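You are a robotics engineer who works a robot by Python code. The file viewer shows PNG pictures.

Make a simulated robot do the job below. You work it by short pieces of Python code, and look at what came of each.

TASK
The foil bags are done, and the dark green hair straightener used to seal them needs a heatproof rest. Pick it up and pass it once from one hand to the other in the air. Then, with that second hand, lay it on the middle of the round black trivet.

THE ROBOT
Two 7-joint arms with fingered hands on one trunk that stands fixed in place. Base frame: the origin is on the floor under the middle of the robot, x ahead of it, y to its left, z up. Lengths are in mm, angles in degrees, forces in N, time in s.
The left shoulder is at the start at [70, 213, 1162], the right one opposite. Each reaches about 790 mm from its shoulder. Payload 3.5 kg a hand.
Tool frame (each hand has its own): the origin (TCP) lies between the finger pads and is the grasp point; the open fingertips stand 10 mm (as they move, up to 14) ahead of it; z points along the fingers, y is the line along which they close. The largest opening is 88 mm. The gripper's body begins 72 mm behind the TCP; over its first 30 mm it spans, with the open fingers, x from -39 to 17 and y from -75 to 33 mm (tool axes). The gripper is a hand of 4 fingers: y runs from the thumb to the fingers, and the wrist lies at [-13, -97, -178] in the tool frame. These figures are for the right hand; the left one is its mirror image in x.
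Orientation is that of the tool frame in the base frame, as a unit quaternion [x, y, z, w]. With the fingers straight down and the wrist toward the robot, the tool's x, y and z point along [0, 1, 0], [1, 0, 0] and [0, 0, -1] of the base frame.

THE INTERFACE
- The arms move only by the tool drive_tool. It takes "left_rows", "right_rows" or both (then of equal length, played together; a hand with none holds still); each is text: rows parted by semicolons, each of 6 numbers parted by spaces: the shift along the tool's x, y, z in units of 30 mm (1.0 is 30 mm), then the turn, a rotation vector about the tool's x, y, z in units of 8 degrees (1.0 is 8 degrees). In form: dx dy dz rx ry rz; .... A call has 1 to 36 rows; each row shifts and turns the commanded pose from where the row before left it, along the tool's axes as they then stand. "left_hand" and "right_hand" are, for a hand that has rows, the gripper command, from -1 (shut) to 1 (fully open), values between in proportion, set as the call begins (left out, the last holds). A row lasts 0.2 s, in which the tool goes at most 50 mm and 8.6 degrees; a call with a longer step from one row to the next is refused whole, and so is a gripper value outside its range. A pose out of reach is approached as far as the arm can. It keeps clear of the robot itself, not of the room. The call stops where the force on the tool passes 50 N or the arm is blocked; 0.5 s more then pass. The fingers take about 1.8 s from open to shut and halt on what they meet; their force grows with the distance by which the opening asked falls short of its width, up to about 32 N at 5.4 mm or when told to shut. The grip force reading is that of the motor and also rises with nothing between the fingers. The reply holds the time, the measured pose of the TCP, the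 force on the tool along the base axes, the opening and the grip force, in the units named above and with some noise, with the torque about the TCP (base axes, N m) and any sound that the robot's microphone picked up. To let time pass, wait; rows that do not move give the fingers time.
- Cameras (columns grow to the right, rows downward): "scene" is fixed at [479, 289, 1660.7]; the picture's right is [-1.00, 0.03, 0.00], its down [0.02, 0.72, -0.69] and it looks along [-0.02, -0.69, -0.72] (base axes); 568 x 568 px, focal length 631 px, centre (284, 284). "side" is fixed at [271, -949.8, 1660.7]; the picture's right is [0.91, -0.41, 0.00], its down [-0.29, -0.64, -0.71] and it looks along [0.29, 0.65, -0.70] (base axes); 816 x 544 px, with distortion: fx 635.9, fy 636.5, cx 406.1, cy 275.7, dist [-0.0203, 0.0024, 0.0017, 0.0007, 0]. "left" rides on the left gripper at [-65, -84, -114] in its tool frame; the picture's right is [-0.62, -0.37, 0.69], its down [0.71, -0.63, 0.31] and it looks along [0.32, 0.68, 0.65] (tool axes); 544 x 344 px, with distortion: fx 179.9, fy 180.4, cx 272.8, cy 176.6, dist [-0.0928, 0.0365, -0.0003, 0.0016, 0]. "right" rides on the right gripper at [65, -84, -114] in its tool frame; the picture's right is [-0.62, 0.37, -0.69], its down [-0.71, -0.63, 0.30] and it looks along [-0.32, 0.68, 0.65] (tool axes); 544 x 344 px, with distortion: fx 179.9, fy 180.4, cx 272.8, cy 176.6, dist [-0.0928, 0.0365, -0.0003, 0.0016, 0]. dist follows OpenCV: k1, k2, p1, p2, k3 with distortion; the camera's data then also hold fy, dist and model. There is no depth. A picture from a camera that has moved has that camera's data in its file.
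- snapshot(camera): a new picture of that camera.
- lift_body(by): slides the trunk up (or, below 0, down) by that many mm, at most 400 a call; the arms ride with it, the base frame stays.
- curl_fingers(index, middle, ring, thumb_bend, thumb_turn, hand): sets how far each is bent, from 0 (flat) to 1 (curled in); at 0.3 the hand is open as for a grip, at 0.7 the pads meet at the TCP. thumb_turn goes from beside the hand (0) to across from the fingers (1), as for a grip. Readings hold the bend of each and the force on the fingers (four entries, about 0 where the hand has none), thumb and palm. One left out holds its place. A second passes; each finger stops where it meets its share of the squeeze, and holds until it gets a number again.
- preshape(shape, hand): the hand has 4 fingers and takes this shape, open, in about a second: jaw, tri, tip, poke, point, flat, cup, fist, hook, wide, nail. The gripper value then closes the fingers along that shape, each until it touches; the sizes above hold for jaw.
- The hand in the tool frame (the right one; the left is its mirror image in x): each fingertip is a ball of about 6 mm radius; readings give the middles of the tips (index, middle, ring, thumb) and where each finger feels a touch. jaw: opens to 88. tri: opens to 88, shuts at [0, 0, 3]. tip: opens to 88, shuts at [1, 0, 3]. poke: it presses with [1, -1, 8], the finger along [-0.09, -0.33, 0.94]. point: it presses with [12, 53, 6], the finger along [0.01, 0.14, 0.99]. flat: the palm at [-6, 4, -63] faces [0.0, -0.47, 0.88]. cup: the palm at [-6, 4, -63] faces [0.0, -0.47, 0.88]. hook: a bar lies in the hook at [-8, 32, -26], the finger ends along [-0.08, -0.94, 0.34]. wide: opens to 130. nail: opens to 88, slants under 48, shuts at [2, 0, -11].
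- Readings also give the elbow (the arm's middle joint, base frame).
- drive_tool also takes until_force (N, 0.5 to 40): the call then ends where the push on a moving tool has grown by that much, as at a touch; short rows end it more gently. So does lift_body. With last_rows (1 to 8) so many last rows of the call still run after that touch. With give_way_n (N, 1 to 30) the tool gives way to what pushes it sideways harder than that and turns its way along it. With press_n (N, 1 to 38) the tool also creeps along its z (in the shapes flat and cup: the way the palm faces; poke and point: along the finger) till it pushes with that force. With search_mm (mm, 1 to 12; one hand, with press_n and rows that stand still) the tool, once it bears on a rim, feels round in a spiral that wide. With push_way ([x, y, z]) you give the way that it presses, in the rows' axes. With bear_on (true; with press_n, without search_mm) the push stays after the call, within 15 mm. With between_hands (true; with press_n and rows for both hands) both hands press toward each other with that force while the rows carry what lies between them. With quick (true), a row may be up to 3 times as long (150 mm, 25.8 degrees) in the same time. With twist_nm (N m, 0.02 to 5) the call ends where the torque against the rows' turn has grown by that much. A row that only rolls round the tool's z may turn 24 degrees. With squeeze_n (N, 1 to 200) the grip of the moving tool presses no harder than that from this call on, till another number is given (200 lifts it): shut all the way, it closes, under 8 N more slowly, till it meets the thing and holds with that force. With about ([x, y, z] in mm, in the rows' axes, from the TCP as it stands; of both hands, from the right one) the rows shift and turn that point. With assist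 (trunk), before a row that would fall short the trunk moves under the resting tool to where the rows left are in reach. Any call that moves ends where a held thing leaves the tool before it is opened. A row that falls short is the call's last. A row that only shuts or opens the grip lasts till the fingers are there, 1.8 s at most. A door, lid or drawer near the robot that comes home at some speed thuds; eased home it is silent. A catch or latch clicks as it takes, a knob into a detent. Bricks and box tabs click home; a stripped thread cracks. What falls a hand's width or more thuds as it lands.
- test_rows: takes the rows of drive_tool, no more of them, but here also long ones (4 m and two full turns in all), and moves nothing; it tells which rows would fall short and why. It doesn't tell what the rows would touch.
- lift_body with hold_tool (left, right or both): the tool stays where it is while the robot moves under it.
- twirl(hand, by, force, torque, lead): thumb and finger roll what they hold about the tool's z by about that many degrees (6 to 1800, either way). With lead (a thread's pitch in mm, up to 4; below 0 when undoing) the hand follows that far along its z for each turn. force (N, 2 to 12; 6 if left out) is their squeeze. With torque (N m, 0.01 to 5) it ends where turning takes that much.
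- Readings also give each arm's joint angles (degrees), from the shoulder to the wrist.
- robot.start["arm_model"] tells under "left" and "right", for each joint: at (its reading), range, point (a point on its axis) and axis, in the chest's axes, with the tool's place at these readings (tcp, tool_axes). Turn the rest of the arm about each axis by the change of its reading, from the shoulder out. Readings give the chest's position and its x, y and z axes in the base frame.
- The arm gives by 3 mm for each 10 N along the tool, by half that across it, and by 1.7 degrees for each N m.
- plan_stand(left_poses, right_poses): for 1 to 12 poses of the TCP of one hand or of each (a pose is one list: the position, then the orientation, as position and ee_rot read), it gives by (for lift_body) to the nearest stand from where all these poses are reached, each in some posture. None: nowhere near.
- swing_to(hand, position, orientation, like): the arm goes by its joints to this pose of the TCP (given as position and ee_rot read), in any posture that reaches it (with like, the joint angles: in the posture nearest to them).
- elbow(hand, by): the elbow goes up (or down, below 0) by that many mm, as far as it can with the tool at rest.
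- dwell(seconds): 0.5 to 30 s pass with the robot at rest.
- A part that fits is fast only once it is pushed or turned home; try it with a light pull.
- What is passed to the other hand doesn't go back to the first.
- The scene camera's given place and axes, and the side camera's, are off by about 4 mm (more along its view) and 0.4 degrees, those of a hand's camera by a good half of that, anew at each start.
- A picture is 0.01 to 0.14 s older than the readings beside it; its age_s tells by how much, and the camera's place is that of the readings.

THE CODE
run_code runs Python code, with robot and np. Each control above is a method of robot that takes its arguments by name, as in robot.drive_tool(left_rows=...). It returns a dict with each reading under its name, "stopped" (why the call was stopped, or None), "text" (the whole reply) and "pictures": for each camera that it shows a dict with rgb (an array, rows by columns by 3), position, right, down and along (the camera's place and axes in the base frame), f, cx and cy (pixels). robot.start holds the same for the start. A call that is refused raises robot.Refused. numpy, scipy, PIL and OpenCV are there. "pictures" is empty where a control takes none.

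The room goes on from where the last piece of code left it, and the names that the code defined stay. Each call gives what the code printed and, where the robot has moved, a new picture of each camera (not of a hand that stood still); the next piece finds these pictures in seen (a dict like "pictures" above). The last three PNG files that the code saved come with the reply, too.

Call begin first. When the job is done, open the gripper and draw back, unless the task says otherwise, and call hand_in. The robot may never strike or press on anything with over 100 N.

Request:
begin()

```text
The code runs in /workdir/runs/start0.
time: 0.0
left_position: [464.1, -63.4, 1186.5]
left_ee_rot: [0.707, 0.707, 0.0, -0.002]
left_wrist_force: [0.5, 0.6, 0.7]
left_moment: [-0.02, -0.05, -0.02]
left_opening: 87.6
left_grip_force: 0.0
left_shape: jaw
left_bend: [0.3, 0.3, 0.3, 0.3, 0.97]
left_finger forces: [0.1, 0.0, 0.0, 0.0, 0.0, 0.1]
left_fingertips: [[-4.9, 49.4, 2.5], [9.3, 50.1, 2.8], [22.7, 50.3, -0.2], [0.3, -49.8, 1.2]]
left_joint angles: [154.2, -6.2, 65.2, 86.7, 63.6, -28.4, 3.6]
left_elbow: [208.9, 152.9, 1418.6]
right_position: [350.0, -433.8, 1164.1]
right_ee_rot: [0.707, 0.707, -0.001, 0.0]
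right_wrist_force: [0.9, -0.2, -0.3]
right_moment: [0.0, 0.0, 0.0]
right_opening: 87.6
right_grip_force: 0.0
right_shape: jaw
right_bend: [0.3, 0.3, 0.3, 0.3, 0.97]
right_finger forces: [0.0, 0.0, 0.0, 0.0, 0.0, 0.1]
right_fingertips: [[5.0, 48.0, 1.8], [-8.9, 49.5, 3.1], [-22.6, 49.5, 0.1], [0.3, -50.1, 1.1]]
right_joint angles: [161.1, -4.8, -80.1, 116.3, -68.0, -27.3, -23.9]
right_elbow: [171.6, -215.9, 1440.6]
trunk travel left (down, up): [-725.0, 115.0]
chest position: [3.0, -1.2, 1162.3]
chest axes: [[1.0, -0.0002, -0.0022], [0.0002, 1.0, 0.0014], [0.0022, -0.0014, 1.0]]
at 0 s; pictures: scene, right, left, side
```

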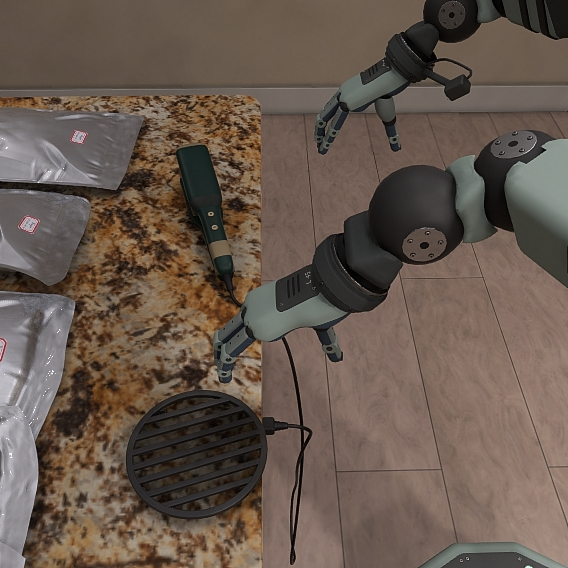

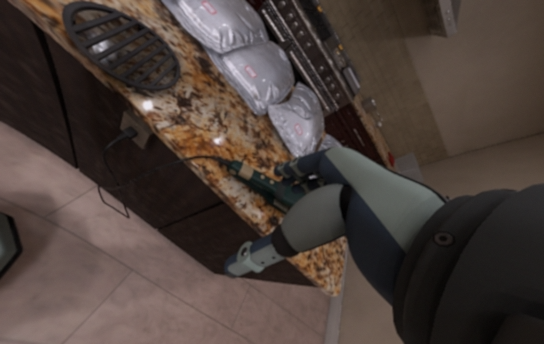

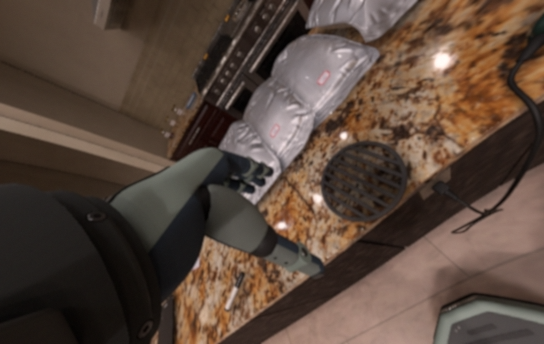

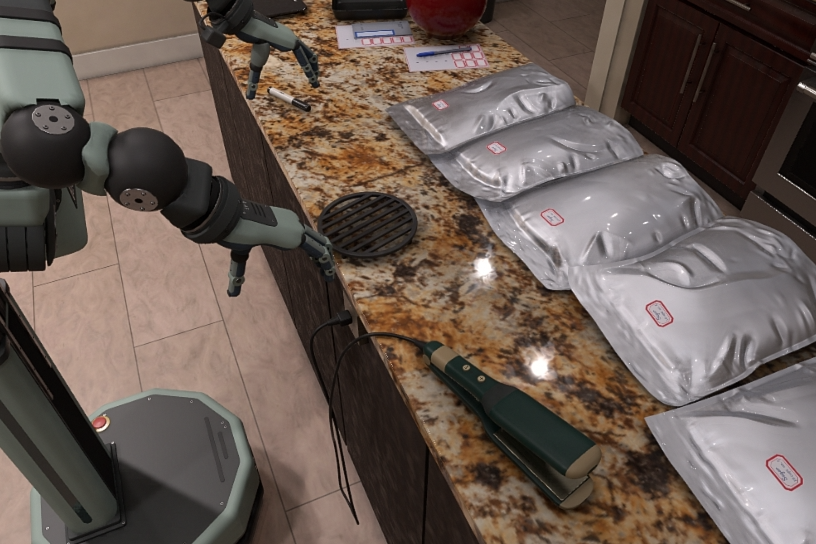

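```python
import numpy as np, cv2
from PIL import Image
S=robot.start
print(S.keys())
for k,v in S['pictures'].items():
    print(k,{a:(b if a!='rgb' else b.shape) for a,b in v.items()})
print(S['arm_model'])
def crop(p,box,s,name):
    im=Image.fromarray(p['rgb']).crop(box)
    im=im.resize((im.width*s,im.height*s),Image.LANCZOS); im.save(name)
P=S['pictures']
crop(P['scene'],(140,120,340,340),5,'a.png')
crop(P['side'],(300,290,640,544),4,'b.png')
crop(P['scene'],(100,360,340,568),4,'c.png')
```

```text
dict_keys(['stopped', 'text', 'time', 'left_position', 'left_ee_rot', 'left_wrist_force', 'left_moment', 'left_opening', 'left_grip_force', 'left_shape', 'left_bend', 'left_finger forces', 'left_fingertips', 'left_joint angles', 'left_elbow', 'right_position', 'right_ee_rot', 'right_wrist_force', 'right_moment', 'right_opening', 'right_grip_force', 'right_shape', 'right_bend', 'right_finger forces', 'right_fingertips', 'right_joint angles', 'right_elbow', 'trunk travel left (down, up)', 'chest position', 'chest axes', 'pictures', 'arm_model'])
scene {'position': array([ 479. ,  289. , 1660.7]), 'right': array([-0.9996,  0.0299,  0.    ]), 'down': array([ 0.0216,  0.7203, -0.6933]), 'along': array([-0.0208, -0.693 , -0.7206]), 'f': 631.0, 'cx': 284.0, 'cy': 284.0, 'age_s': 0.104, 'rgb': (568, 568, 3)}
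right {'position': array([ 266.1, -369.4, 1279.4]), 'right': array([ 0.3685, -0.6206,  0.6922]), 'down': array([-0.6311, -0.7137, -0.3038]), 'along': array([ 0.6826, -0.3249, -0.6546]), 'f': 179.9, 'cx': 272.8, 'cy': 176.6, 'fy': 180.4, 'dist': array([-0.0928,  0.0365, -0.0003,  0.0016,  0.    ]), 'model': 'radial', 'age_s': 0.03, 'rgb': (344, 544, 3)}
left {'position': array([ 380.2, -128.9, 1301.4]), 'right': array([-0.3686, -0.6187, -0.6937]), 'down': array([-0.6305,  0.7148, -0.3025]), 'along': array([ 0.683 ,  0.3259, -0.6536]), 'f': 179.9, 'cx': 272.8, 'cy': 176.6, 'fy': 180.4, 'dist': array([-0.0928,  0.0365, -0.0003,  0.0016,  0.    ]), 'model': 'radial', 'age_s': 0.045, 'rgb': (344, 544, 3)}
side {'position': array([ 271. , -949.8, 1660.7]), 'right': array([ 0.9122, -0.4097,  0.    ]), 'down': array([-0.2881, -0.6414, -0.7111]), 'along': array([ 0.2913,  0.6487, -0.7031]), 'f': 635.9, 'cx': 406.1, 'cy': 275.7, 'fy': 636.5, 'dist': array([-0.0203,  0.0024,  0.0017,  0.0007,  0.    ]), 'model': 'radial', 'age_s': 0.071, 'rgb': (544, 816, 3)}
{'left': {'at': [154.17, -6.15, 65.22, 86.71, 63.6, -28.44, 3.61], 'range': [[-66.0, 170.0], [-23.0, 147.0], [-147.0, 147.0], [2.0, 144.0], [-84.0, 84.0], [-115.0, 115.0], [-172.0, 172.0]], 'point': [[67.5, 147.0, 0.1], [67.5, 214.5, 0.0], [105.6, 205.1, 79.3], [204.4, 157.1, 256.6], [296.0, -45.6, 235.0], [361.8, -47.8, 205.1], [395.1, -47.9, 161.3]], 'axis': [[0.0, -1.0, 0.0014], [-0.901, 0.0006, 0.4338], [-0.4313, 0.106, -0.896], [0.8375, 0.4162, -0.3539], [0.4113, -0.0539, 0.9099], [-0.0503, -0.9981, -0.0364], [-0.6044, 0.0014, 0.7967]], 'slides': [False, False, False, False, False, False, False], 'tcp': [459.3, -60.7, 27.7], 'tool_axes': [[0.0001, 1.0, -0.0017], [1.0, -0.0001, 0.0033], [0.0033, -0.0017, -1.0]]}, 'right':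 {'at': [161.13, -4.81, -80.14, 116.26, -67.95, -27.27, -23.87], 'range': [[-66.0, 170.0], [-23.0, 147.0], [-147.0, 147.0], [2.0, 144.0], [-84.0, 84.0], [-115.0, 115.0], [-172.0, 172.0]], 'point': [[67.5, -143.8, 0.5], [67.5, -211.3, 0.6], [95.8, -203.7, 84.1], [167.4, -214.5, 279.7], [184.2, -428.3, 216.9], [247.2, -441.9, 184.0], [280.4, -442.0, 140.2]], 'axis': [[0.0, -1.0, 0.0014], [0.947, -0.0004, -0.3213], [0.3202, 0.0852, 0.9435], [0.9284, 0.1701, -0.3304], [-0.3706, 0.3579, -0.857], [-0.323, -0.9148, -0.2424], [0.6042, -0.0022, -0.7968]], 'slides': [False, False, False, False, False, False, False], 'tcp': [344.6, -429.7, 6.5], 'tool_axes': [[0.0006, 1.0, -0.0023], [1.0, -0.0006, 0.003], [0.003, -0.0023, -1.0]]}}
at 0 s; pictures: a.png, b.png, c.png
```

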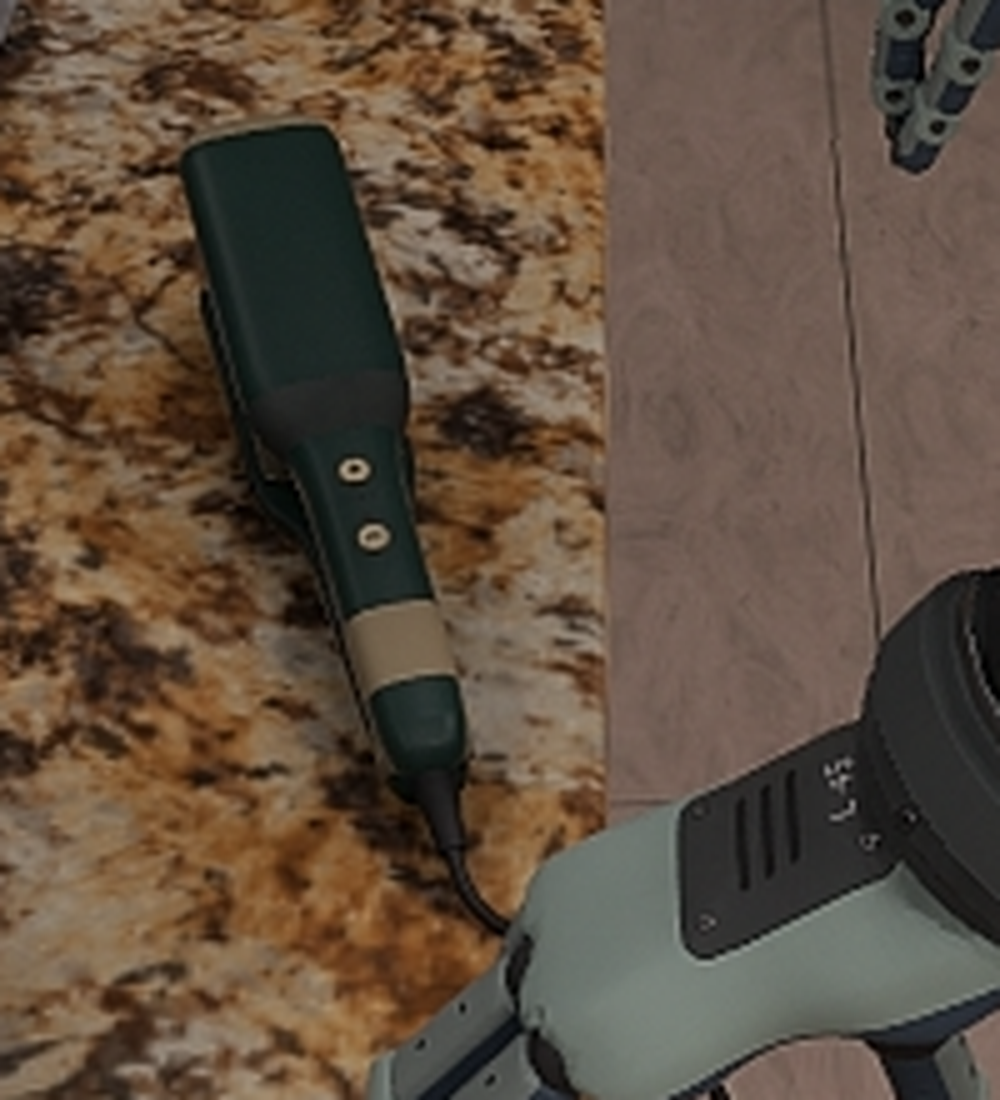

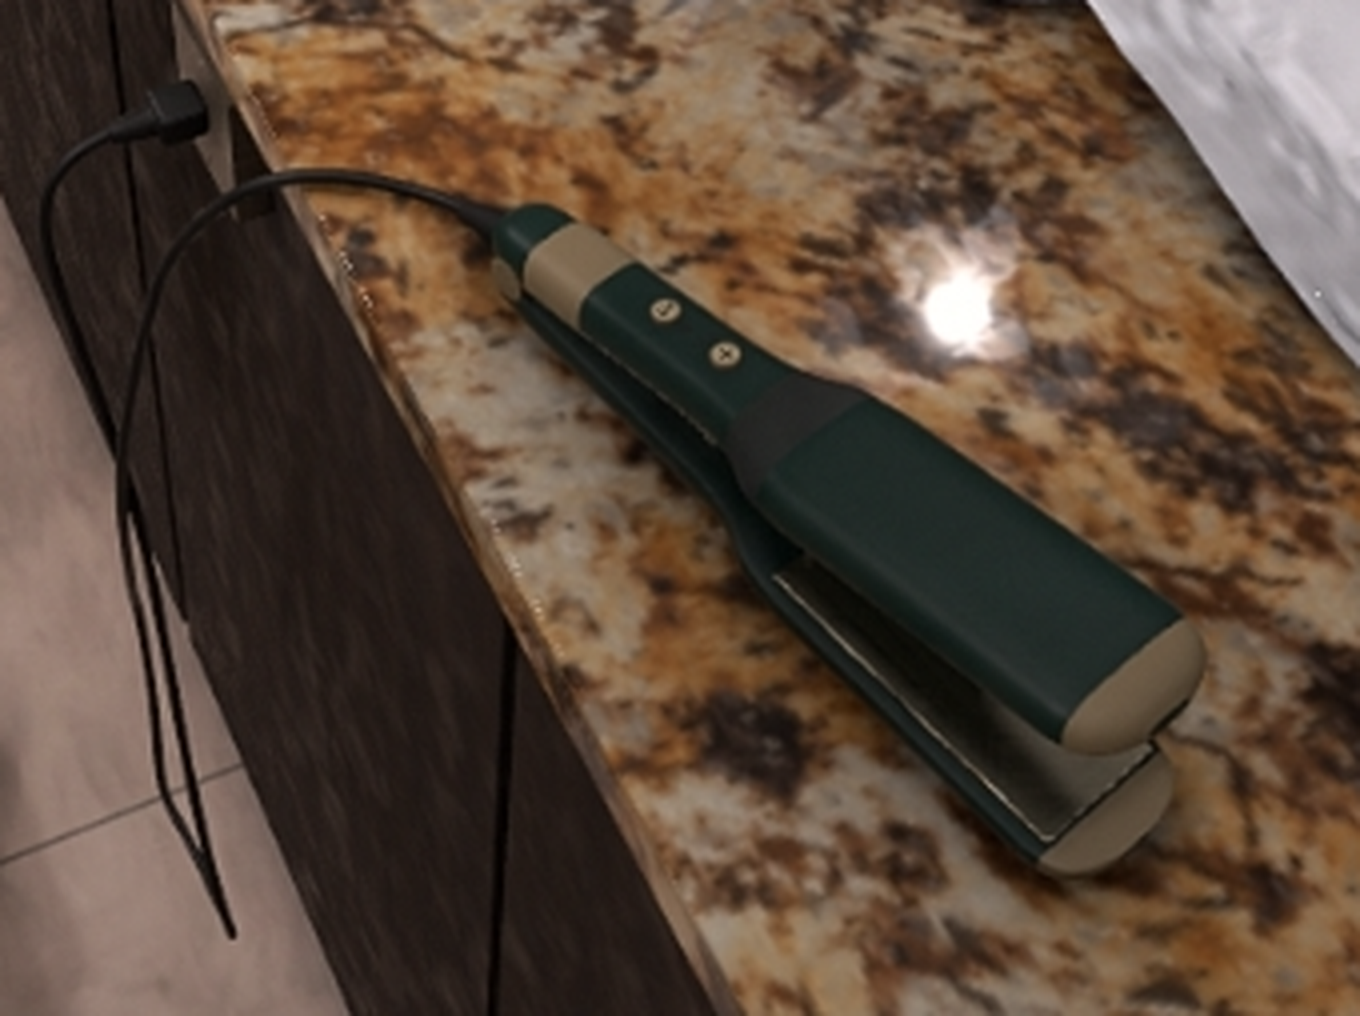

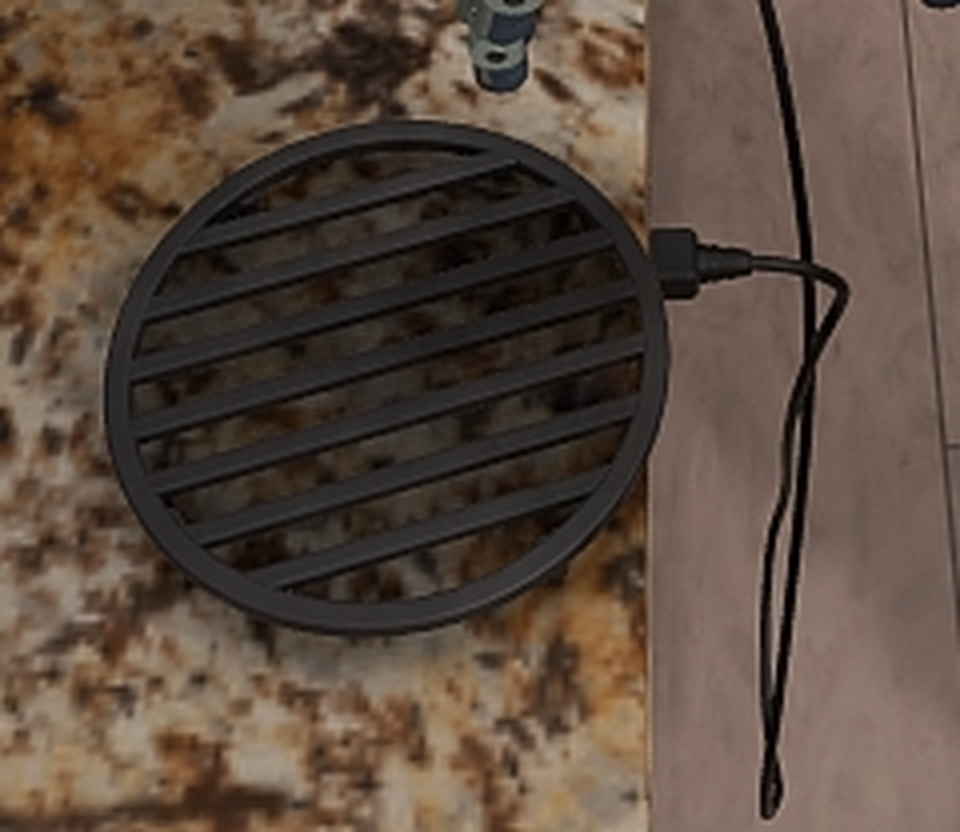

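```python
from scipy.spatial.transform import Rotation as Rot
np.set_printoptions(precision=1,suppress=True,linewidth=160)
def KD(p):
    K=np.array([[p['f'],0,p['cx']],[0,p.get('fy',p['f']),p['cy']],[0,0,1.]])
    return K,np.array(p.get('dist',np.zeros(5)),float)
def RC(p): return np.array([p['right'],p['down'],p['along']],float)
def ray(p,u,v):
    K,D=KD(p)
    q=cv2.undistortPointsIter(np.array([[[u,v]]],float),K,D,None,None,(3,100,1e-9))[0,0]
    d=RC(p).T@np.array([q[0],q[1],1]); return np.array(p['position'],float),d/np.linalg.norm(d)
def proj(p,X):
    K,D=KD(p); X=np.atleast_2d(np.array(X,float))
    c=(X-p['position'])@RC(p).T
    return cv2.projectPoints(c,np.zeros(3),np.zeros(3),K,D)[0][:,0]
def tri(*obs):
    A=np.zeros((3,3));b=np.zeros(3);rs=[]
    for p,u,v in obs:
        o,d=ray(p,u,v);M=np.eye(3)-np.outer(d,d);A+=M;b+=M@o;rs.append((o,M))
    X=np.linalg.solve(A,b)
    return X,np.array([np.linalg.norm(M@(X-o)) for o,M in rs])
def onz(p,u,v,z):
    o,d=ray(p,u,v);return o+d*(z-o[2])/d[2]
sc,sd=P['scene'],P['side']
A=lambda u,v:(sc,140+u/5-.5,120+v/5-.5)
B=lambda u,v:(sd,300+u/4-.5,290+v/4-.5)
C=lambda u,v:(sc,100+u/4-.5,360+v/4-.5)
print('btn+',tri(A(354,469),B(725,354)))
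print('btn pw',tri(A(373,537),B(665,310)))
print('cord root',tri(A(432,775),B(498,222)))
print('relief end',tri(A(453,848),B(450,203)))
print('band far mid',tri(A(410,678),B(548,238)))
print('band near mid',tri(A(390,603),B(610,276)))
print('grey/green',tri(A(325,378),B(815,425)))
print('tip',tri(A(258,128),B(1125,668)))
print('plug',tri(C(675,262),B(178,110)))
crop(P['side'],(300,170,440,280),7,'a.png')
crop(P['left'],(300,120,430,240),7,'b.png')
crop(P['right'],(180,130,340,240),6,'c.png')
```

```text
btn+ (array([ 572.1, -533.6,  977.5]), array([6.4, 6.4]))
btn pw (array([ 565. , -505.8,  971.4]), array([6.3, 6.3]))
cord root (array([ 543.2, -425.4,  939.6]), array([7.9, 7.9]))
relief end (array([ 535.5, -402.5,  929.3]), array([8.9, 8.9]))
band far mid (array([ 549.9, -451.9,  957.3]), array([8.1, 8.1]))
band near mid (array([ 558.2, -480.6,  964.4]), array([7., 7.]))
grey/green (array([ 582.8, -573.7,  984.3]), array([7.2, 7.2]))
tip (array([ 612.3, -693.6, 1005.1]), array([7.2, 7.2]))
plug (array([ 482.5, -222.5,  818.3]), array([5.2, 5.2]))
at 0 s; pictures: a.png, b.png, c.png
```

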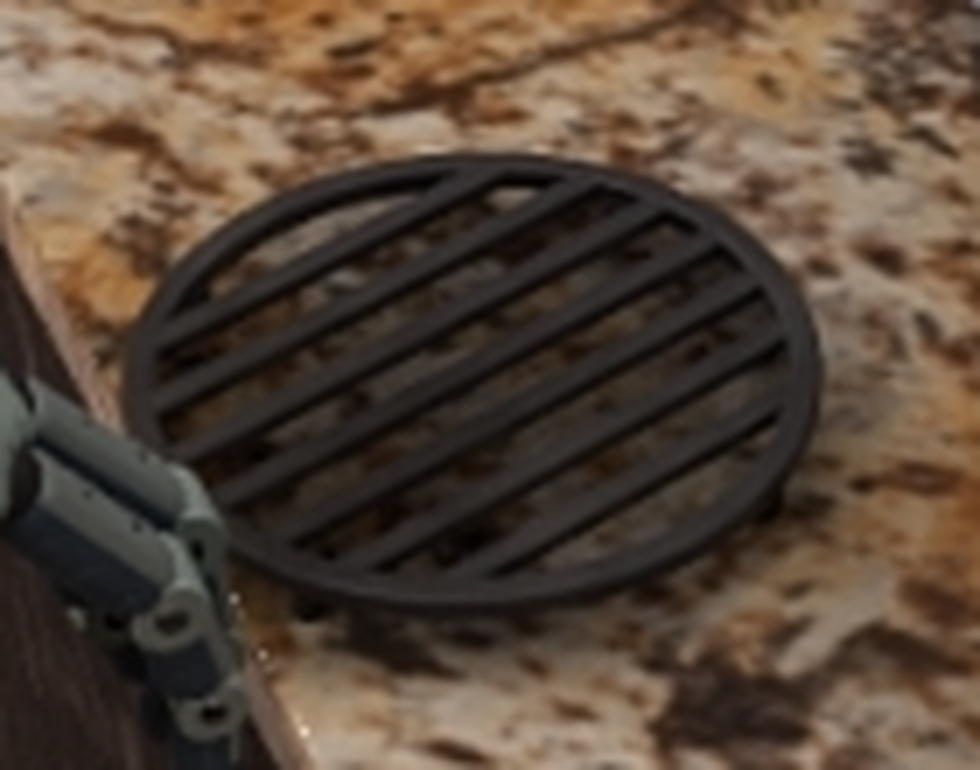

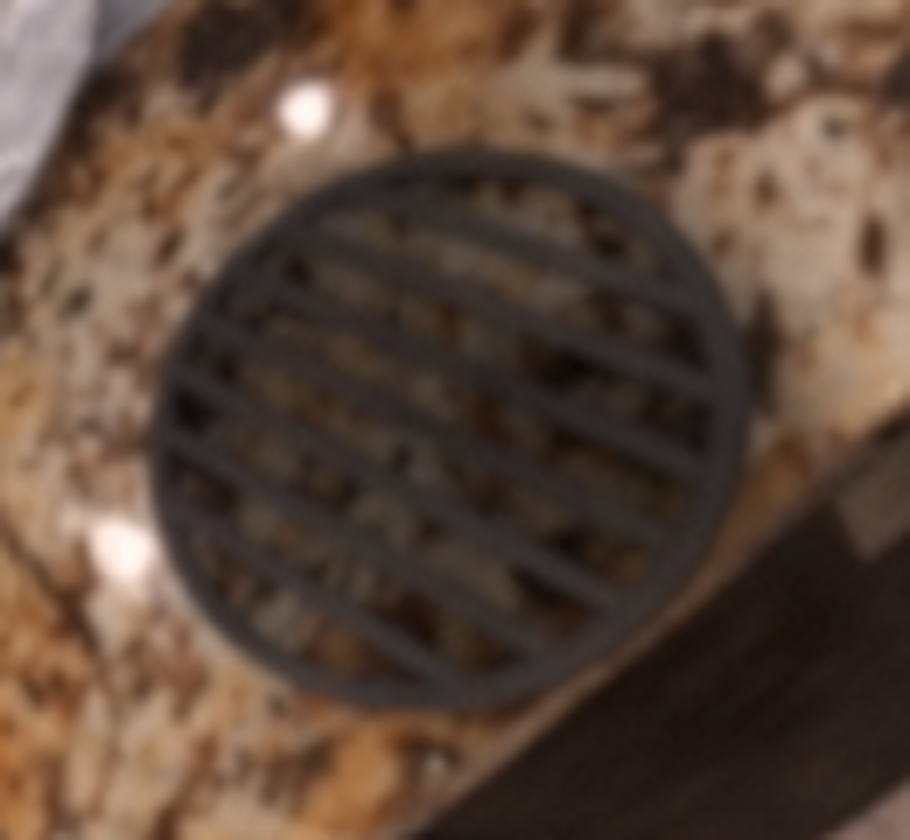

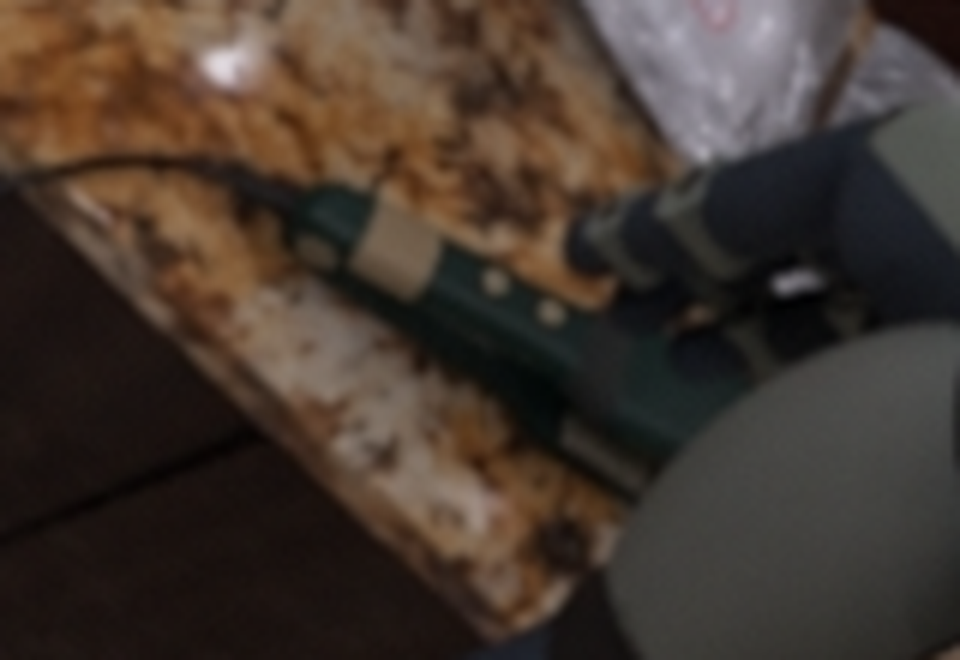

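```python
def ortho(p,z,xr=(450,800),yr=(-780,150),s=1.0):
    xs=np.arange(xr[1],xr[0],-s); ys=np.arange(yr[1],yr[0],-s)
    Y,X=np.meshgrid(ys,xs)
    pts=np.stack([X.ravel(),Y.ravel(),np.full(X.size,z)],1)
    K,D=KD(p); c=(pts-p['position'])@RC(p).T
    x=c[:,0]/c[:,2];y=c[:,1]/c[:,2];r2=x*x+y*y
    k=1+D[0]*r2+D[1]*r2*r2
    u=K[0,0]*(x*k+2*D[2]*x*y+D[3]*(r2+2*x*x))+K[0,2]; v=K[1,1]*(y*k+D[2]*(r2+2*y*y)+2*D[3]*x*y)+K[1,2]
    u[c[:,2]<=0]=-1
    return cv2.remap(p['rgb'],u.reshape(X.shape).astype('f4'),v.reshape(X.shape).astype('f4'),cv2.INTER_CUBIC)
Image.fromarray(np.vstack([ortho(P[k],915) for k in ['scene','side','left','right']])).save('a.png')
def R_of(r,h): return Rot.from_quat(r[h+'_ee_rot']).as_matrix()
def tips(r,h): return np.array(r[h+'_position'])+np.array(r[h+'_fingertips'])@R_of(r,h).T
ims=[]
for k in ['scene','side']:
    im=cv2.resize(P[k]['rgb'],None,fx=3,fy=3,interpolation=cv2.INTER_CUBIC)
    for h in ['left','right']:
        for q in proj(P[k],tips(S,h)):
            cv2.circle(im,tuple(int(round(a)) for a in (q+.5)*3-.5),3,(255,0,0),-1)
    ims.append(im)
Image.fromarray(ims[0][300:1250,550:1300]).save('b.png')
Image.fromarray(ims[1][0:950,600:1100]).save('c.png')
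```

```text
at 0 s; pictures: a.png, b.png, c.png
```

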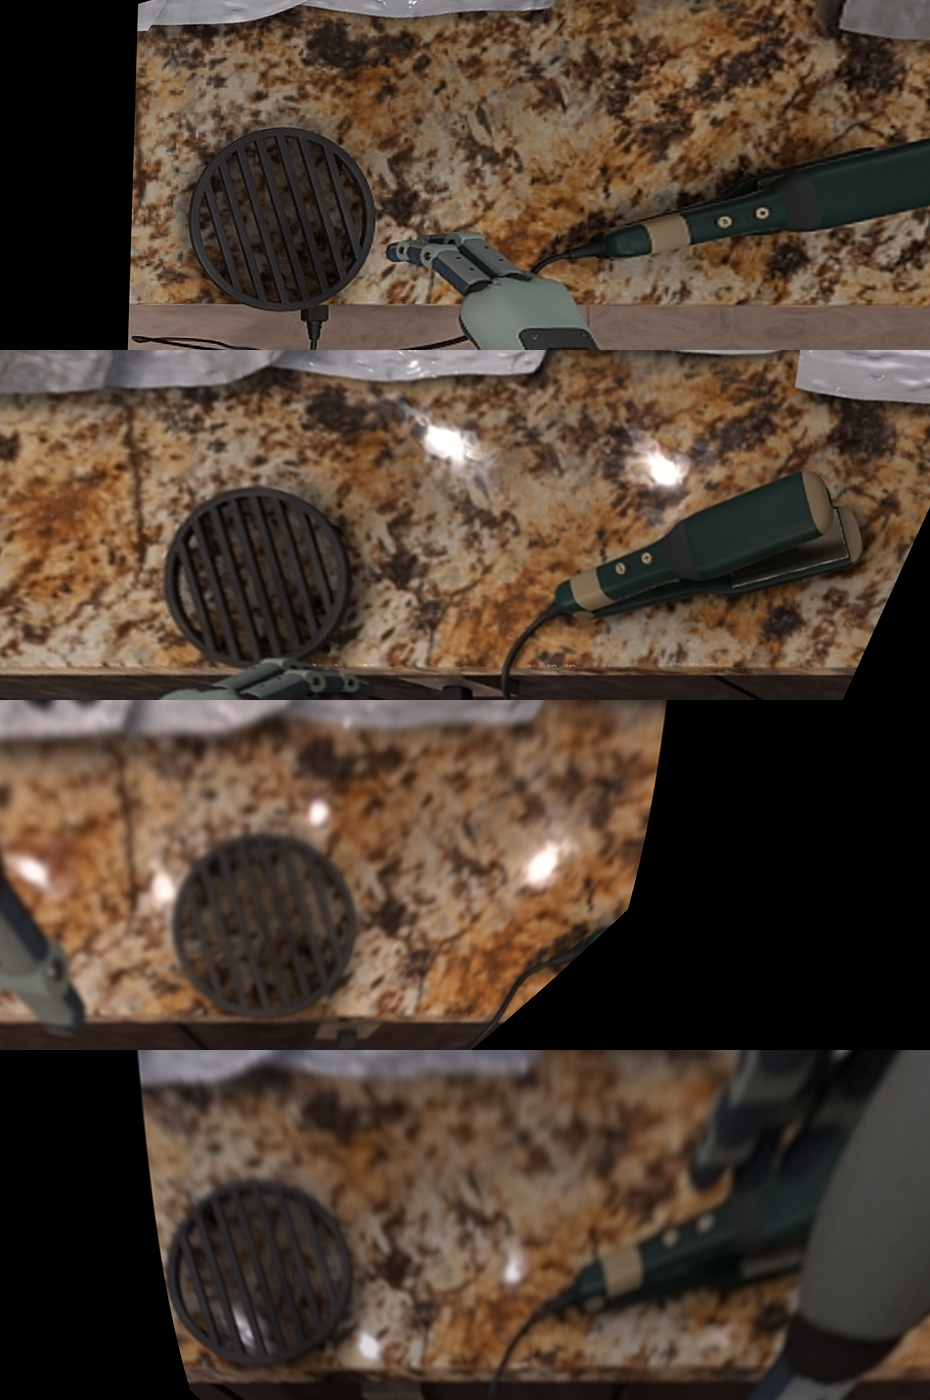

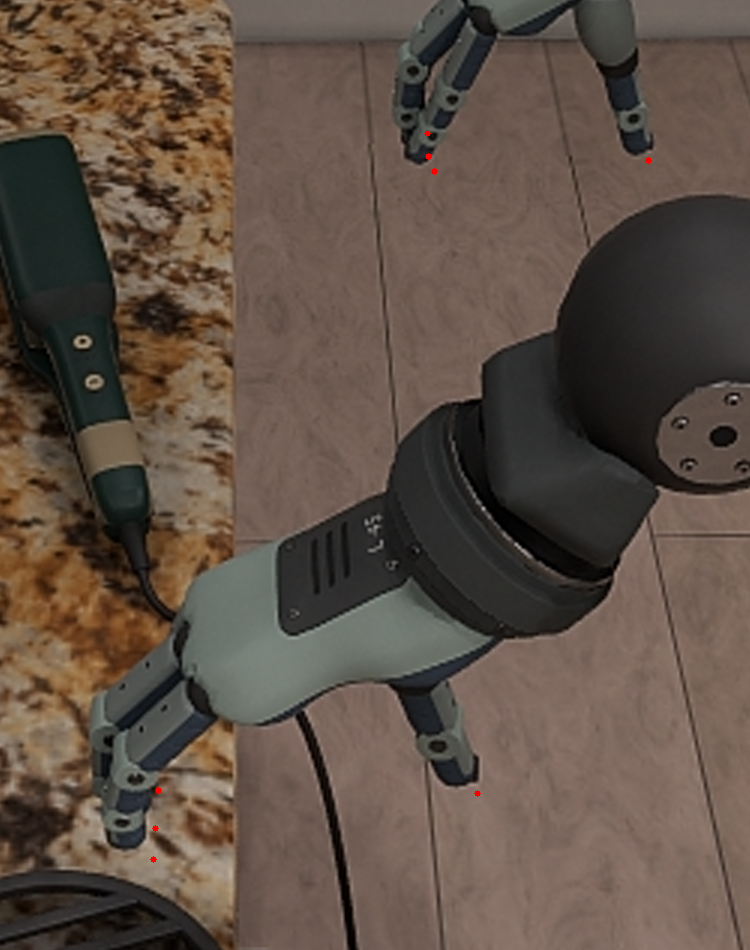

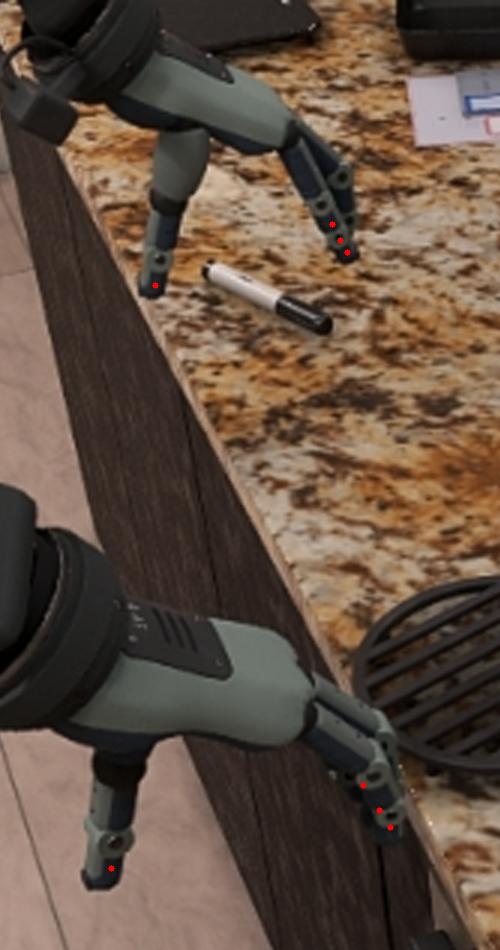

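```python
from scipy.optimize import least_squares
def gray(a): 
    g=cv2.cvtColor(a,cv2.COLOR_RGB2GRAY).astype('f4'); return cv2.GaussianBlur(g,(0,0),2.0)-cv2.GaussianBlur(g,(0,0),14)
def matches(pa,pb,z,xr=(450,800),yr=(-780,150),thr=.75,w=22,sr=24,step=22):
    oa,ob=ortho(pa,z,xr,yr),ortho(pb,z,xr,yr); ga,gb=gray(oa),gray(ob); out=[]
    def ok(o,i,j,w):
        t=o[i-w:i+w+1,j-w:j+w+1].astype(int)
        return (t.sum(2)>0).all() and ((t[...,0]-t[...,2])>8).mean()>.85 and (t.min(2)>235).mean()<.005
    for i in range(w+sr,ga.shape[0]-w-sr,step):
        for j in range(w+sr,ga.shape[1]-w-sr,step):
            if xr[1]-i-w<500 or not ok(oa,i,j,w): continue
            r=cv2.matchTemplate(gb[i-w-sr:i+w+sr+1,j-w-sr:j+w+sr+1],ga[i-w:i+w+1,j-w:j+w+1],cv2.TM_CCOEFF_NORMED)
            a,b=np.unravel_index(r.argmax(),r.shape)
            if r.max()<thr or min(a,b)==0 or max(a,b)==2*sr: continue
            if not ok(ob,i+a-sr,j+b-sr,w): continue
            da=.5*(r[a-1,b]-r[a+1,b])/(r[a-1,b]-2*r[a,b]+r[a+1,b]); db=.5*(r[a,b-1]-r[a,b+1])/(r[a,b-1]-2*r[a,b]+r[a,b+1])
            out.append((proj(pa,[xr[1]-i,yr[1]-j,z])[0],proj(pb,[xr[1]-(i+a-sr+da),yr[1]-(j+b-sr+db),z])[0]))
    return out
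def corr(p,c):
    q=dict(p); R=RC(p); q['position']=np.array(p['position'])+R.T@c[:3]
    R2=Rot.from_rotvec(np.radians(c[3:])).as_matrix()@R
    q['right'],q['down'],q['along']=R2; return q
def rays(p,uv):
    K,D=KD(p)
    q=cv2.undistortPointsIter(np.array(uv,float).reshape(-1,1,2),K,D,None,None,(3,50,1e-9))[:,0]
    return np.c_[q,np.ones(len(q))]@RC(p)
def onzs(p,uv,z):
    d=rays(p,uv); o=p['position']; return o+d*((z-o[2])/d[:,2])[:,None]
names=['scene','side','left','right']
M=[]
for a,b in [('scene','side'),('side','left'),('scene','left'),('side','right'),('scene','right')]:
    m=matches(P[a],P[b],915); print(a,b,len(m))
    if m: M.append((a,P[a],b,P[b],np.array([x[0] for x in m]),np.array([x[1] for x in m])))
Tl,Tr=tips(S,'left'),tips(S,'right')
F=[('scene',Tl[3],((550+461)/3-.5,(300+769)/3-.5)),('scene',Tr[3],((550+637)/3-.5,(300+142)/3-.5)),('scene',Tl[2],((550+127)/3-.5,(300+833)/3-.5)),
   ('side',Tl[3],((600+152)/3-.5,286/3-.5)),('side',Tr[3],((600+102)/3-.5,873/3-.5))]
def res(x):
    c={n:x[6*i:6*i+6] for i,n in enumerate(names)}; z=x[-1]; r=[]
    for a,pa,b,pb,ua,ub in M:
        r.append(((onzs(corr(pa,c[a]),ua,z)-onzs(corr(pb,c[b]),ub,z))[:,:2]/1.5).ravel())
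    for n,X,uv in F: r.append((proj(corr(P[n],c[n]),X)[0]-uv)/1.5)
    for n in names:
        s=1 if n in('scene','side') else .55
        r.append(c[n]/(s*np.array([4,4,6,.4,.4,.4])))
    return np.concatenate(r)
o=least_squares(res,np.r_[np.zeros(24),915],loss='soft_l1')
np.set_printoptions(precision=2)
print(o.x[:24].reshape(4,6),o.x[-1],np.sqrt((o.fun**2).mean()),o.fun[-34:-24])
CAL={n:o.x[6*i:6*i+6] for i,n in enumerate(names)}; ZT=o.x[-1]
Q={n:corr(P[n],CAL[n]) for n in names}
sc,sd=Q['scene'],Q['side']
D=lambda u,v:(Q['right'],180+u/6-.5,130+v/6-.5)
np.set_printoptions(precision=1)
print('btn+',tri(A(354,469),B(725,354),D(550,314)))
print('btn pw',tri(A(373,537),B(665,310),D(495,283)))
print('cord root',tri(A(432,775),B(498,222)))
print('relief end',tri(A(453,848),B(450,203)))
print('band far mid',tri(A(410,678),B(548,238)))
print('band near mid',tri(A(390,603),B(610,276)))
print('grey/green',tri(A(325,378),B(815,425)))
print('tip',tri(A(258,128),B(1125,668)))
print('plug',tri(C(675,262),B(178,110)))
print('hinge',tri(B(507,280),D(318,253)))
```

```text
scene side 162
side left 171
scene left 128
side right 149
scene right 151
[[ 3.82  4.82  1.04  0.28 -0.21  0.45]
 [-0.02 -1.02  7.65 -0.08 -0.08  0.18]
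 [-0.07 -0.69  0.42  0.03 -0.14  0.14]
 [ 0.12 -0.38 -1.45  0.14  0.02 -0.12]] 909.703492576457 0.3349924662014552 [-0.88  0.26  0.04  0.12  0.88  0.05 -0.27 -0.42  0.14 -0.04]
btn+ (array([ 570.8, -526.6,  971. ]), array([0.7, 0.4, 0.8]))
btn pw (array([ 563.6, -499.1,  965.5]), array([0.5, 0.5, 0.7]))
cord root (array([ 541.8, -418.3,  934.1]), array([1.8, 1.8]))
relief end (array([ 534. , -395.5,  923.9]), array([2.6, 2.6]))
band far mid (array([ 548.6, -444.9,  951.7]), array([2., 2.]))
band near mid (array([ 556.9, -473.5,  958.7]), array([0.9, 0.9]))
grey/green (array([ 581.8, -566.5,  978.1]), array([1.1, 1.1]))
tip (array([ 611.7, -686.4,  998.4]), array([1.1, 1.1]))
plug (array([ 480.4, -215.6,  813.7]), array([1.7, 1.7]))
hinge (array([ 532.9, -441.4,  931.1]), array([0.3, 0.3]))
at 0 s; pictures: none, as the robot has not moved
```

```python
def grid(p,z,xr,yr,s=.25,step=20):
    im=ortho(p,z,xr,yr,s).copy()
    im=(255*(im/255.)**.7).astype('u1')
    for x in range(int(np.ceil(xr[0]/step))*step,int(xr[1]),step):
        i=int((xr[1]-x)/s); im[i:i+1,::3]=(0,255,255); cv2.putText(im,str(x),(2,i-2),0,.4,(255,255,0),1)
    for y in range(int(np.ceil(yr[0]/step))*step,int(yr[1]),step):
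        j=int((yr[1]-y)/s); im[::3,j:j+1]=(0,255,255); cv2.putText(im,str(y),(j+2,12),0,.4,(255,255,0),1)
    return im
Image.fromarray(np.vstack([np.hstack([grid(Q[k],930,(470,690),(-230,-10),.4) for k in ks]) for ks in (['scene','side'],['left','right'])])).save('a.png')
Image.fromarray(np.vstack([grid(Q[k],955,(490,670),(-740,-380),.3) for k in ['scene','side']])).save('b.png')
for n,uv in dict(lower_tip_near=(1040,862),lower_tip=(1140,850),lowplate_a=(775,575),lowplate_b=(1050,840),lowplate_c=(1155,745)).items():
    print(n,[onz(*B(*uv),z) for z in (920,930)])
```

```text
lower_tip_near [array([ 589.1, -699.3,  920. ]), array([ 584.8, -702.6,  930. ])]
lower_tip [array([ 619. , -708.5,  920. ]), array([ 614.3, -711.7,  930. ])]
lowplate_a [array([ 564.9, -580.1,  920. ]), array([ 561. , -585.1,  930. ])]
lowplate_b [array([ 595.8, -694.6,  920. ]), array([ 591.4, -698. ,  930. ])]
lowplate_c [array([ 643.6, -681.7,  920. ]), array([ 638.6, -685.3,  930. ])]
at 0 s; pictures: a.png, b.png
```

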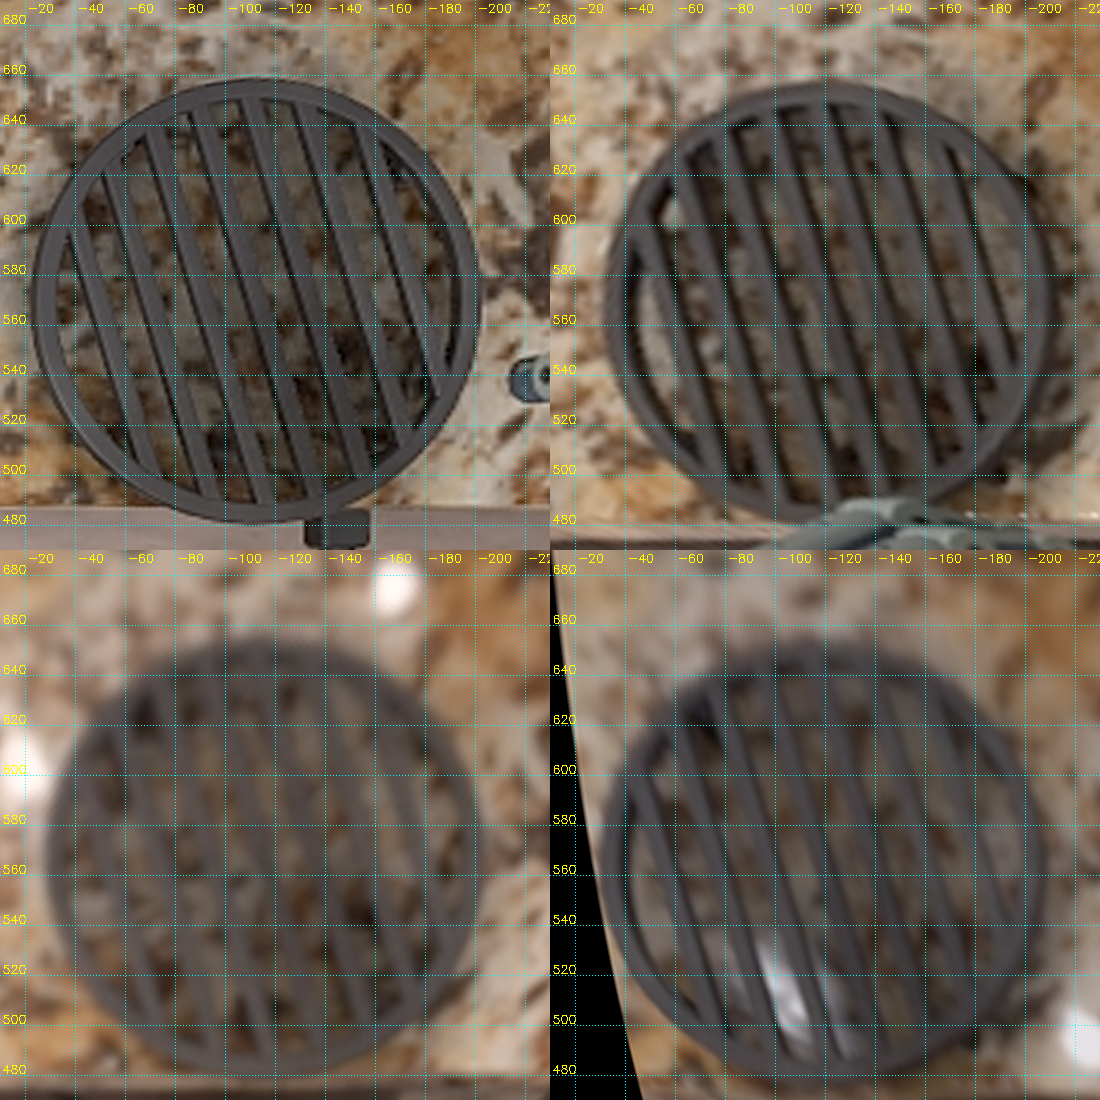

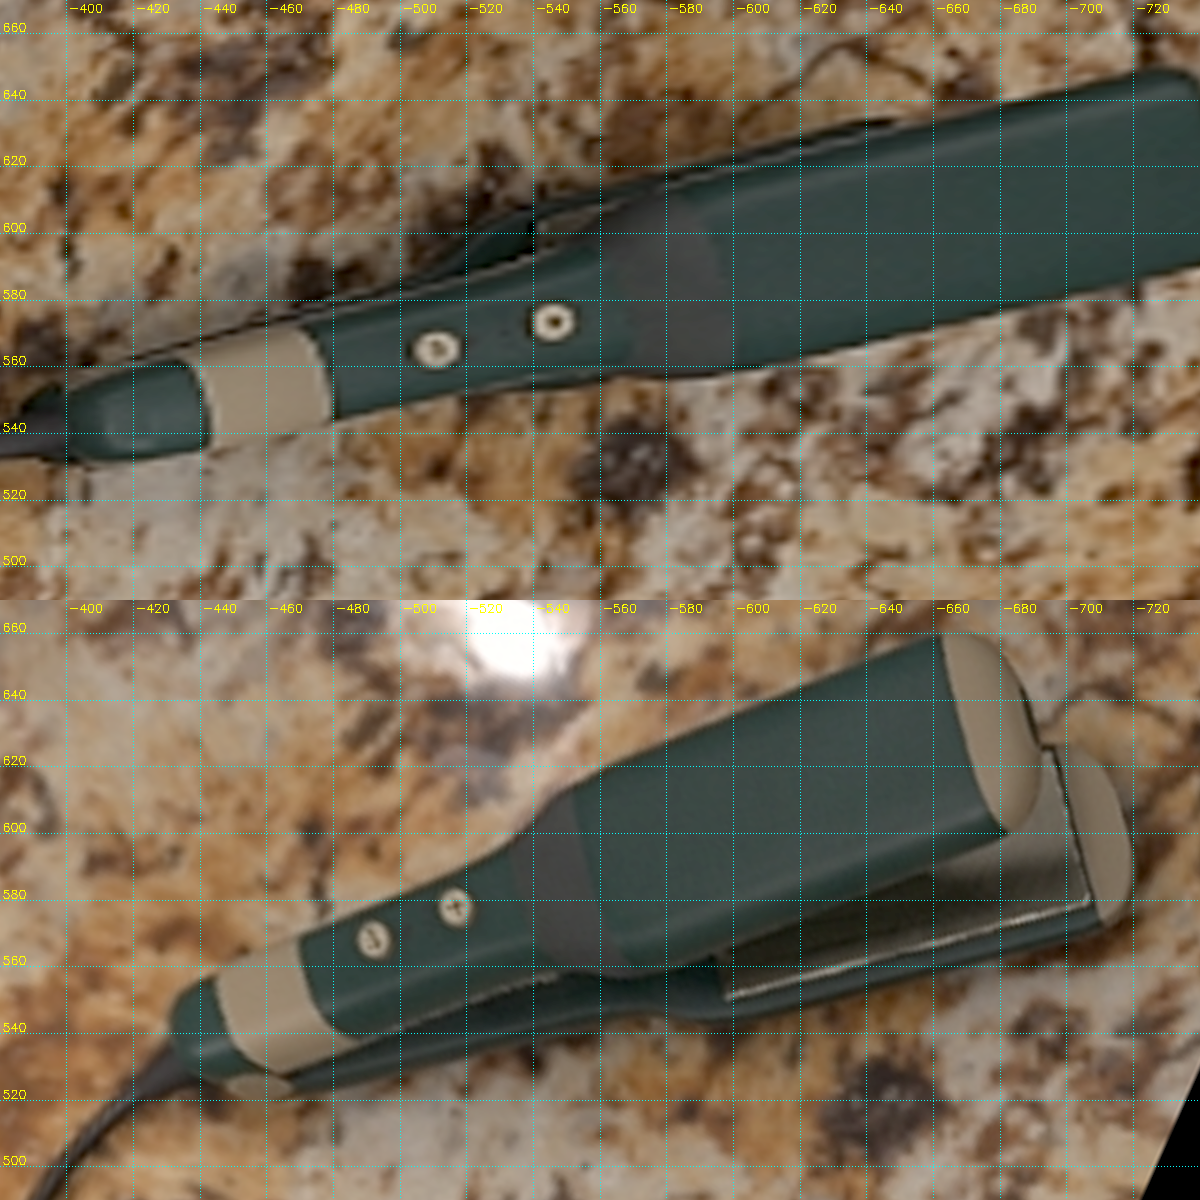

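```python
AM=S['arm_model']
def fk(h,q):
    m=AM[h]; R=np.eye(3); t=np.zeros(3); pts=[]
    for a0,p,ax,a in zip(m['at'],m['point'],m['axis'],q):
        p=np.array(p); ax=np.array(ax)/np.linalg.norm(ax)
        pts.append(R@p+t)
        Ri=Rot.from_rotvec(ax*np.radians(a-a0)).as_matrix()
        t=t+R@(p-Ri@p); R=R@Ri
    return R@np.array(m['tcp'])+t, R@np.array(m['tool_axes']).T, np.array(pts)
def ik(h,pos,R,chest,q0=None,n=12):
    rg=np.array(AM[h]['range']); mid=rg.mean(1); half=(rg[:,1]-rg[:,0])/2; best=None; rs=np.random.RandomState(0)
    for k in range(n):
        s=np.clip(np.array(q0 if q0 is not None else AM[h]['at'],float),rg[:,0]+1,rg[:,1]-1) if k==0 else mid+half*rs.uniform(-.8,.8,7)
        def f(q):
            p,Rq,_=fk(h,q); return np.r_[p+chest-pos,5*np.degrees(Rot.from_matrix(Rq@R.T).as_rotvec()),((q-mid)/half)**4*2]
        o=least_squares(f,s,bounds=(rg[:,0],rg[:,1]),max_nfev=60)
        if best is None or o.cost<best.cost: best=o
    return best.x,np.linalg.norm(best.fun[:6]),np.min(np.minimum(best.x-rg[:,0],rg[:,1]-best.x))
R0=np.array([[0,1,0],[1,0,0],[0,0,-1.]]).T
def Rz(a): return Rot.from_euler('z',a,degrees=True).as_matrix()
def Ry(a): return Rot.from_euler('y',a,degrees=True).as_matrix()
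def Rx(a): return Rot.from_euler('x',a,degrees=True).as_matrix()
ch=np.array(S['chest position'])
for dz in (0,100):
    c=ch+[0,0,dz]
    print('dz',dz)
    print(' pick',ik('right',np.array([557,-476,925.]),Rz(14.6)@R0,c,n=4))
    for hd in (45,65,85):
        u=Rz(hd)[:,0]; print(' place',hd,ik('left',np.array([569,-116,945.])-40*u,Rz(hd-90)@R0,c,n=4))
    for (x,y,z,hd,pt) in [(450,-100,1030,0,0),(450,-100,1030,0,20),(480,-120,1030,15,20),(480,-150,1030,15,0),(480,-150,1030,25,20)]:
        O=Rz(hd)@Ry(-pt); p=np.array([x,y,z],float)
        print(' ',(x,y,z,hd,pt),'R',ik('right',p,O@Rz(90)@R0,c,n=4),'\n      L',ik('left',p+55*O[:,0],O@Rz(-90)@R0,c,n=4))
print('cord apex',tri(C(845,290),B(48,200)),'loop bottom',tri(C(768,818),B(232,937)))
```

```text
dz 0
 pick (array([113.6,  66.8,  50.8,  71.9,  38. , -17.8, -90.1]), np.float64(0.0005648621495913696), np.float64(46.02046249667496))
 place 45 (array([100.5,  -3.9,  76.9,  70. ,  48.7,   4.6, -58.2]), np.float64(0.009807156559053566), np.float64(19.120270659748417))
 place 65 (array([100.2, -11.9,  78. ,  62.2,  58.4,  13. , -40.4]), np.float64(0.024720751527010743), np.float64(11.0797081740755))
 place 85 (array([ 86.9, -21.8, 106.9,  39.4,  72.2,  44.6, -47.3]), np.float64(0.061493717255756065), np.float64(1.2238020819540765))
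  (450, -100, 1030, 0, 0) R (array([ 122.5,   42.7,   64.5,  105.4,   42. ,  -35.9, -101.1]), np.float64(0.0009325817686290482), np.float64(38.601187465698814)) 
      L (array([114.7,   5. ,  68.2,  73.1,  35.3, -37. , -89.2]), np.float64(0.0034429100643335237), np.float64(28.00043876270376))
  (450, -100, 1030, 0, 20) R (array([ 119.4,   51.9,   72.9,  121.4,   43.6,  -12.7, -107.3]), np.float64(0.004484228519133291), np.float64(22.588635725225203)) 
      L (array([117.9,  11.3,  73.7,  91.9,  37.9, -11.7, -93.2]), np.float64(0.0014294182845243932), np.float64(34.29806121045849))
  (480, -120, 1030, 15, 20) R (array([ 146.1,   25.6,   14.1,  108.7,  -14.9,  -34.3, -106. ]), np.float64(0.08966454495966807), np.float64(23.92701742541047)) 
      L (array([117.6,   5.8,  74.3,  86. ,  43.9,  -4.6, -82.1]), np.float64(0.003047659671346082), np.float64(28.812774482721082))
  (480, -150, 1030, 15, 0) R (array([138.4,  17.4,   5.9,  90.2, -33.9, -57.3, -82.9]), np.float64(0.004039844351531119), np.float64(31.63481672823741)) 
      L (array([112.6,  -2.2,  70.6,  64.3,  39.6, -28.9, -79.1]), np.float64(0.008589380894254197), np.float64(20.844961579132406))
  (480, -150, 1030, 25, 20) R (array([ 143.9,   15.1,   -4.6,  100.8,  -44.1,  -42.4, -103.4]), np.float64(0.006177990832175577), np.float64(26.093903042742312)) 
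      L (array([118.5,  -1. ,  75.3,  82.6,  49.6,   0.3, -70.8]), np.float64(0.006999105893646146), np.float64(21.951358971066394))
dz 100
 pick (array([105.1,  57.8,  27.8,  67.3,   5.7, -19.2, -74. ]), np.float64(0.00021284490430710133), np.float64(64.91661346133597))
 place 45 (array([ 82.3,  -3.9,  82.5,  63.3,  45. ,  16.2, -74. ]), np.float64(0.009946517161230998), np.float64(19.13788983037386))
 place 65 (array([ 76.8, -10.2,  92.9,  55.4,  53. ,  34.3, -64.4]), np.float64(0.020725905497708464), np.float64(12.774286179902779))
 place 85 (array([ 65.8, -17.8, 114.9,  44.6,  47.2,  61.8, -74.6]), np.float64(0.04136265411121519), np.float64(5.20060181946824))
  (450, -100, 1030, 0, 0) R (array([ 116.1,   39.6,   50.7,  106.3,   26.8,  -26.7, -104. ]), np.float64(0.0007943437414623873), np.float64(37.70223803153007)) 
      L (array([102.7,   4.8,  66.3,  73.2,  32.7, -27.5, -95.3]), np.float64(0.0033922995974029987), np.float64(27.75981561094944))
  (450, -100, 1030, 0, 20) R (array([ 113.1,   49.1,   56.6,  121.4,   27.8,   -1.6, -115.5]), np.float64(0.004531906745270521), np.float64(22.646442534153465)) 
      L (array([106.7,  10.5,  68.3,  93.2,  31.3,  -1.1, -98.7]), np.float64(0.0013320102470818333), np.float64(33.518877924812344))
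  (480, -120, 1030, 15, 20) R (array([ 132.1,   17.2,    4.6,  107.2,  -28.8,  -22. , -109.9]), np.float64(0.0026983379937744823), np.float64(36.80371593370404)) 
      L (array([103.6,   6.2,  73.1,  87.1,  40.2,   7.8, -88.9]), np.float64(0.002641203140385623), np.float64(29.248724787452673))
  (480, -150, 1030, 15, 0) R (array([126.1,  17.8,   7.7,  90.7, -25.9, -47.7, -95.2]), np.float64(0.0014833355219990023), np.float64(40.8184947964811)) 
      L (array([ 98.9,  -1.7,  72.1,  64.1,  38.8, -18.1, -87.2]), np.float64(0.00794303476985001), np.float64(21.33262642512826))
  (480, -150, 1030, 25, 20) R (array([ 129.9,   14.9,   -4.1,  100.3,  -41. ,  -32.4, -113.8]), np.float64(0.00265616286511855), np.float64(37.874518927970435)) 
      L (array([102.2,  -0.2,  76.5,  83.5,  48.1,  15.1, -78.5]), np.float64(0.006218458681360914), np.float64(22.84416902502155))
cord apex (array([ 415.4, -218.3,  786.3]), array([2.6, 2.6])) loop bottom (array([ 440.1, -263.3,  107.8]), array([10.2, 10.2]))
at 0 s; pictures: none, as the robot has not moved
```

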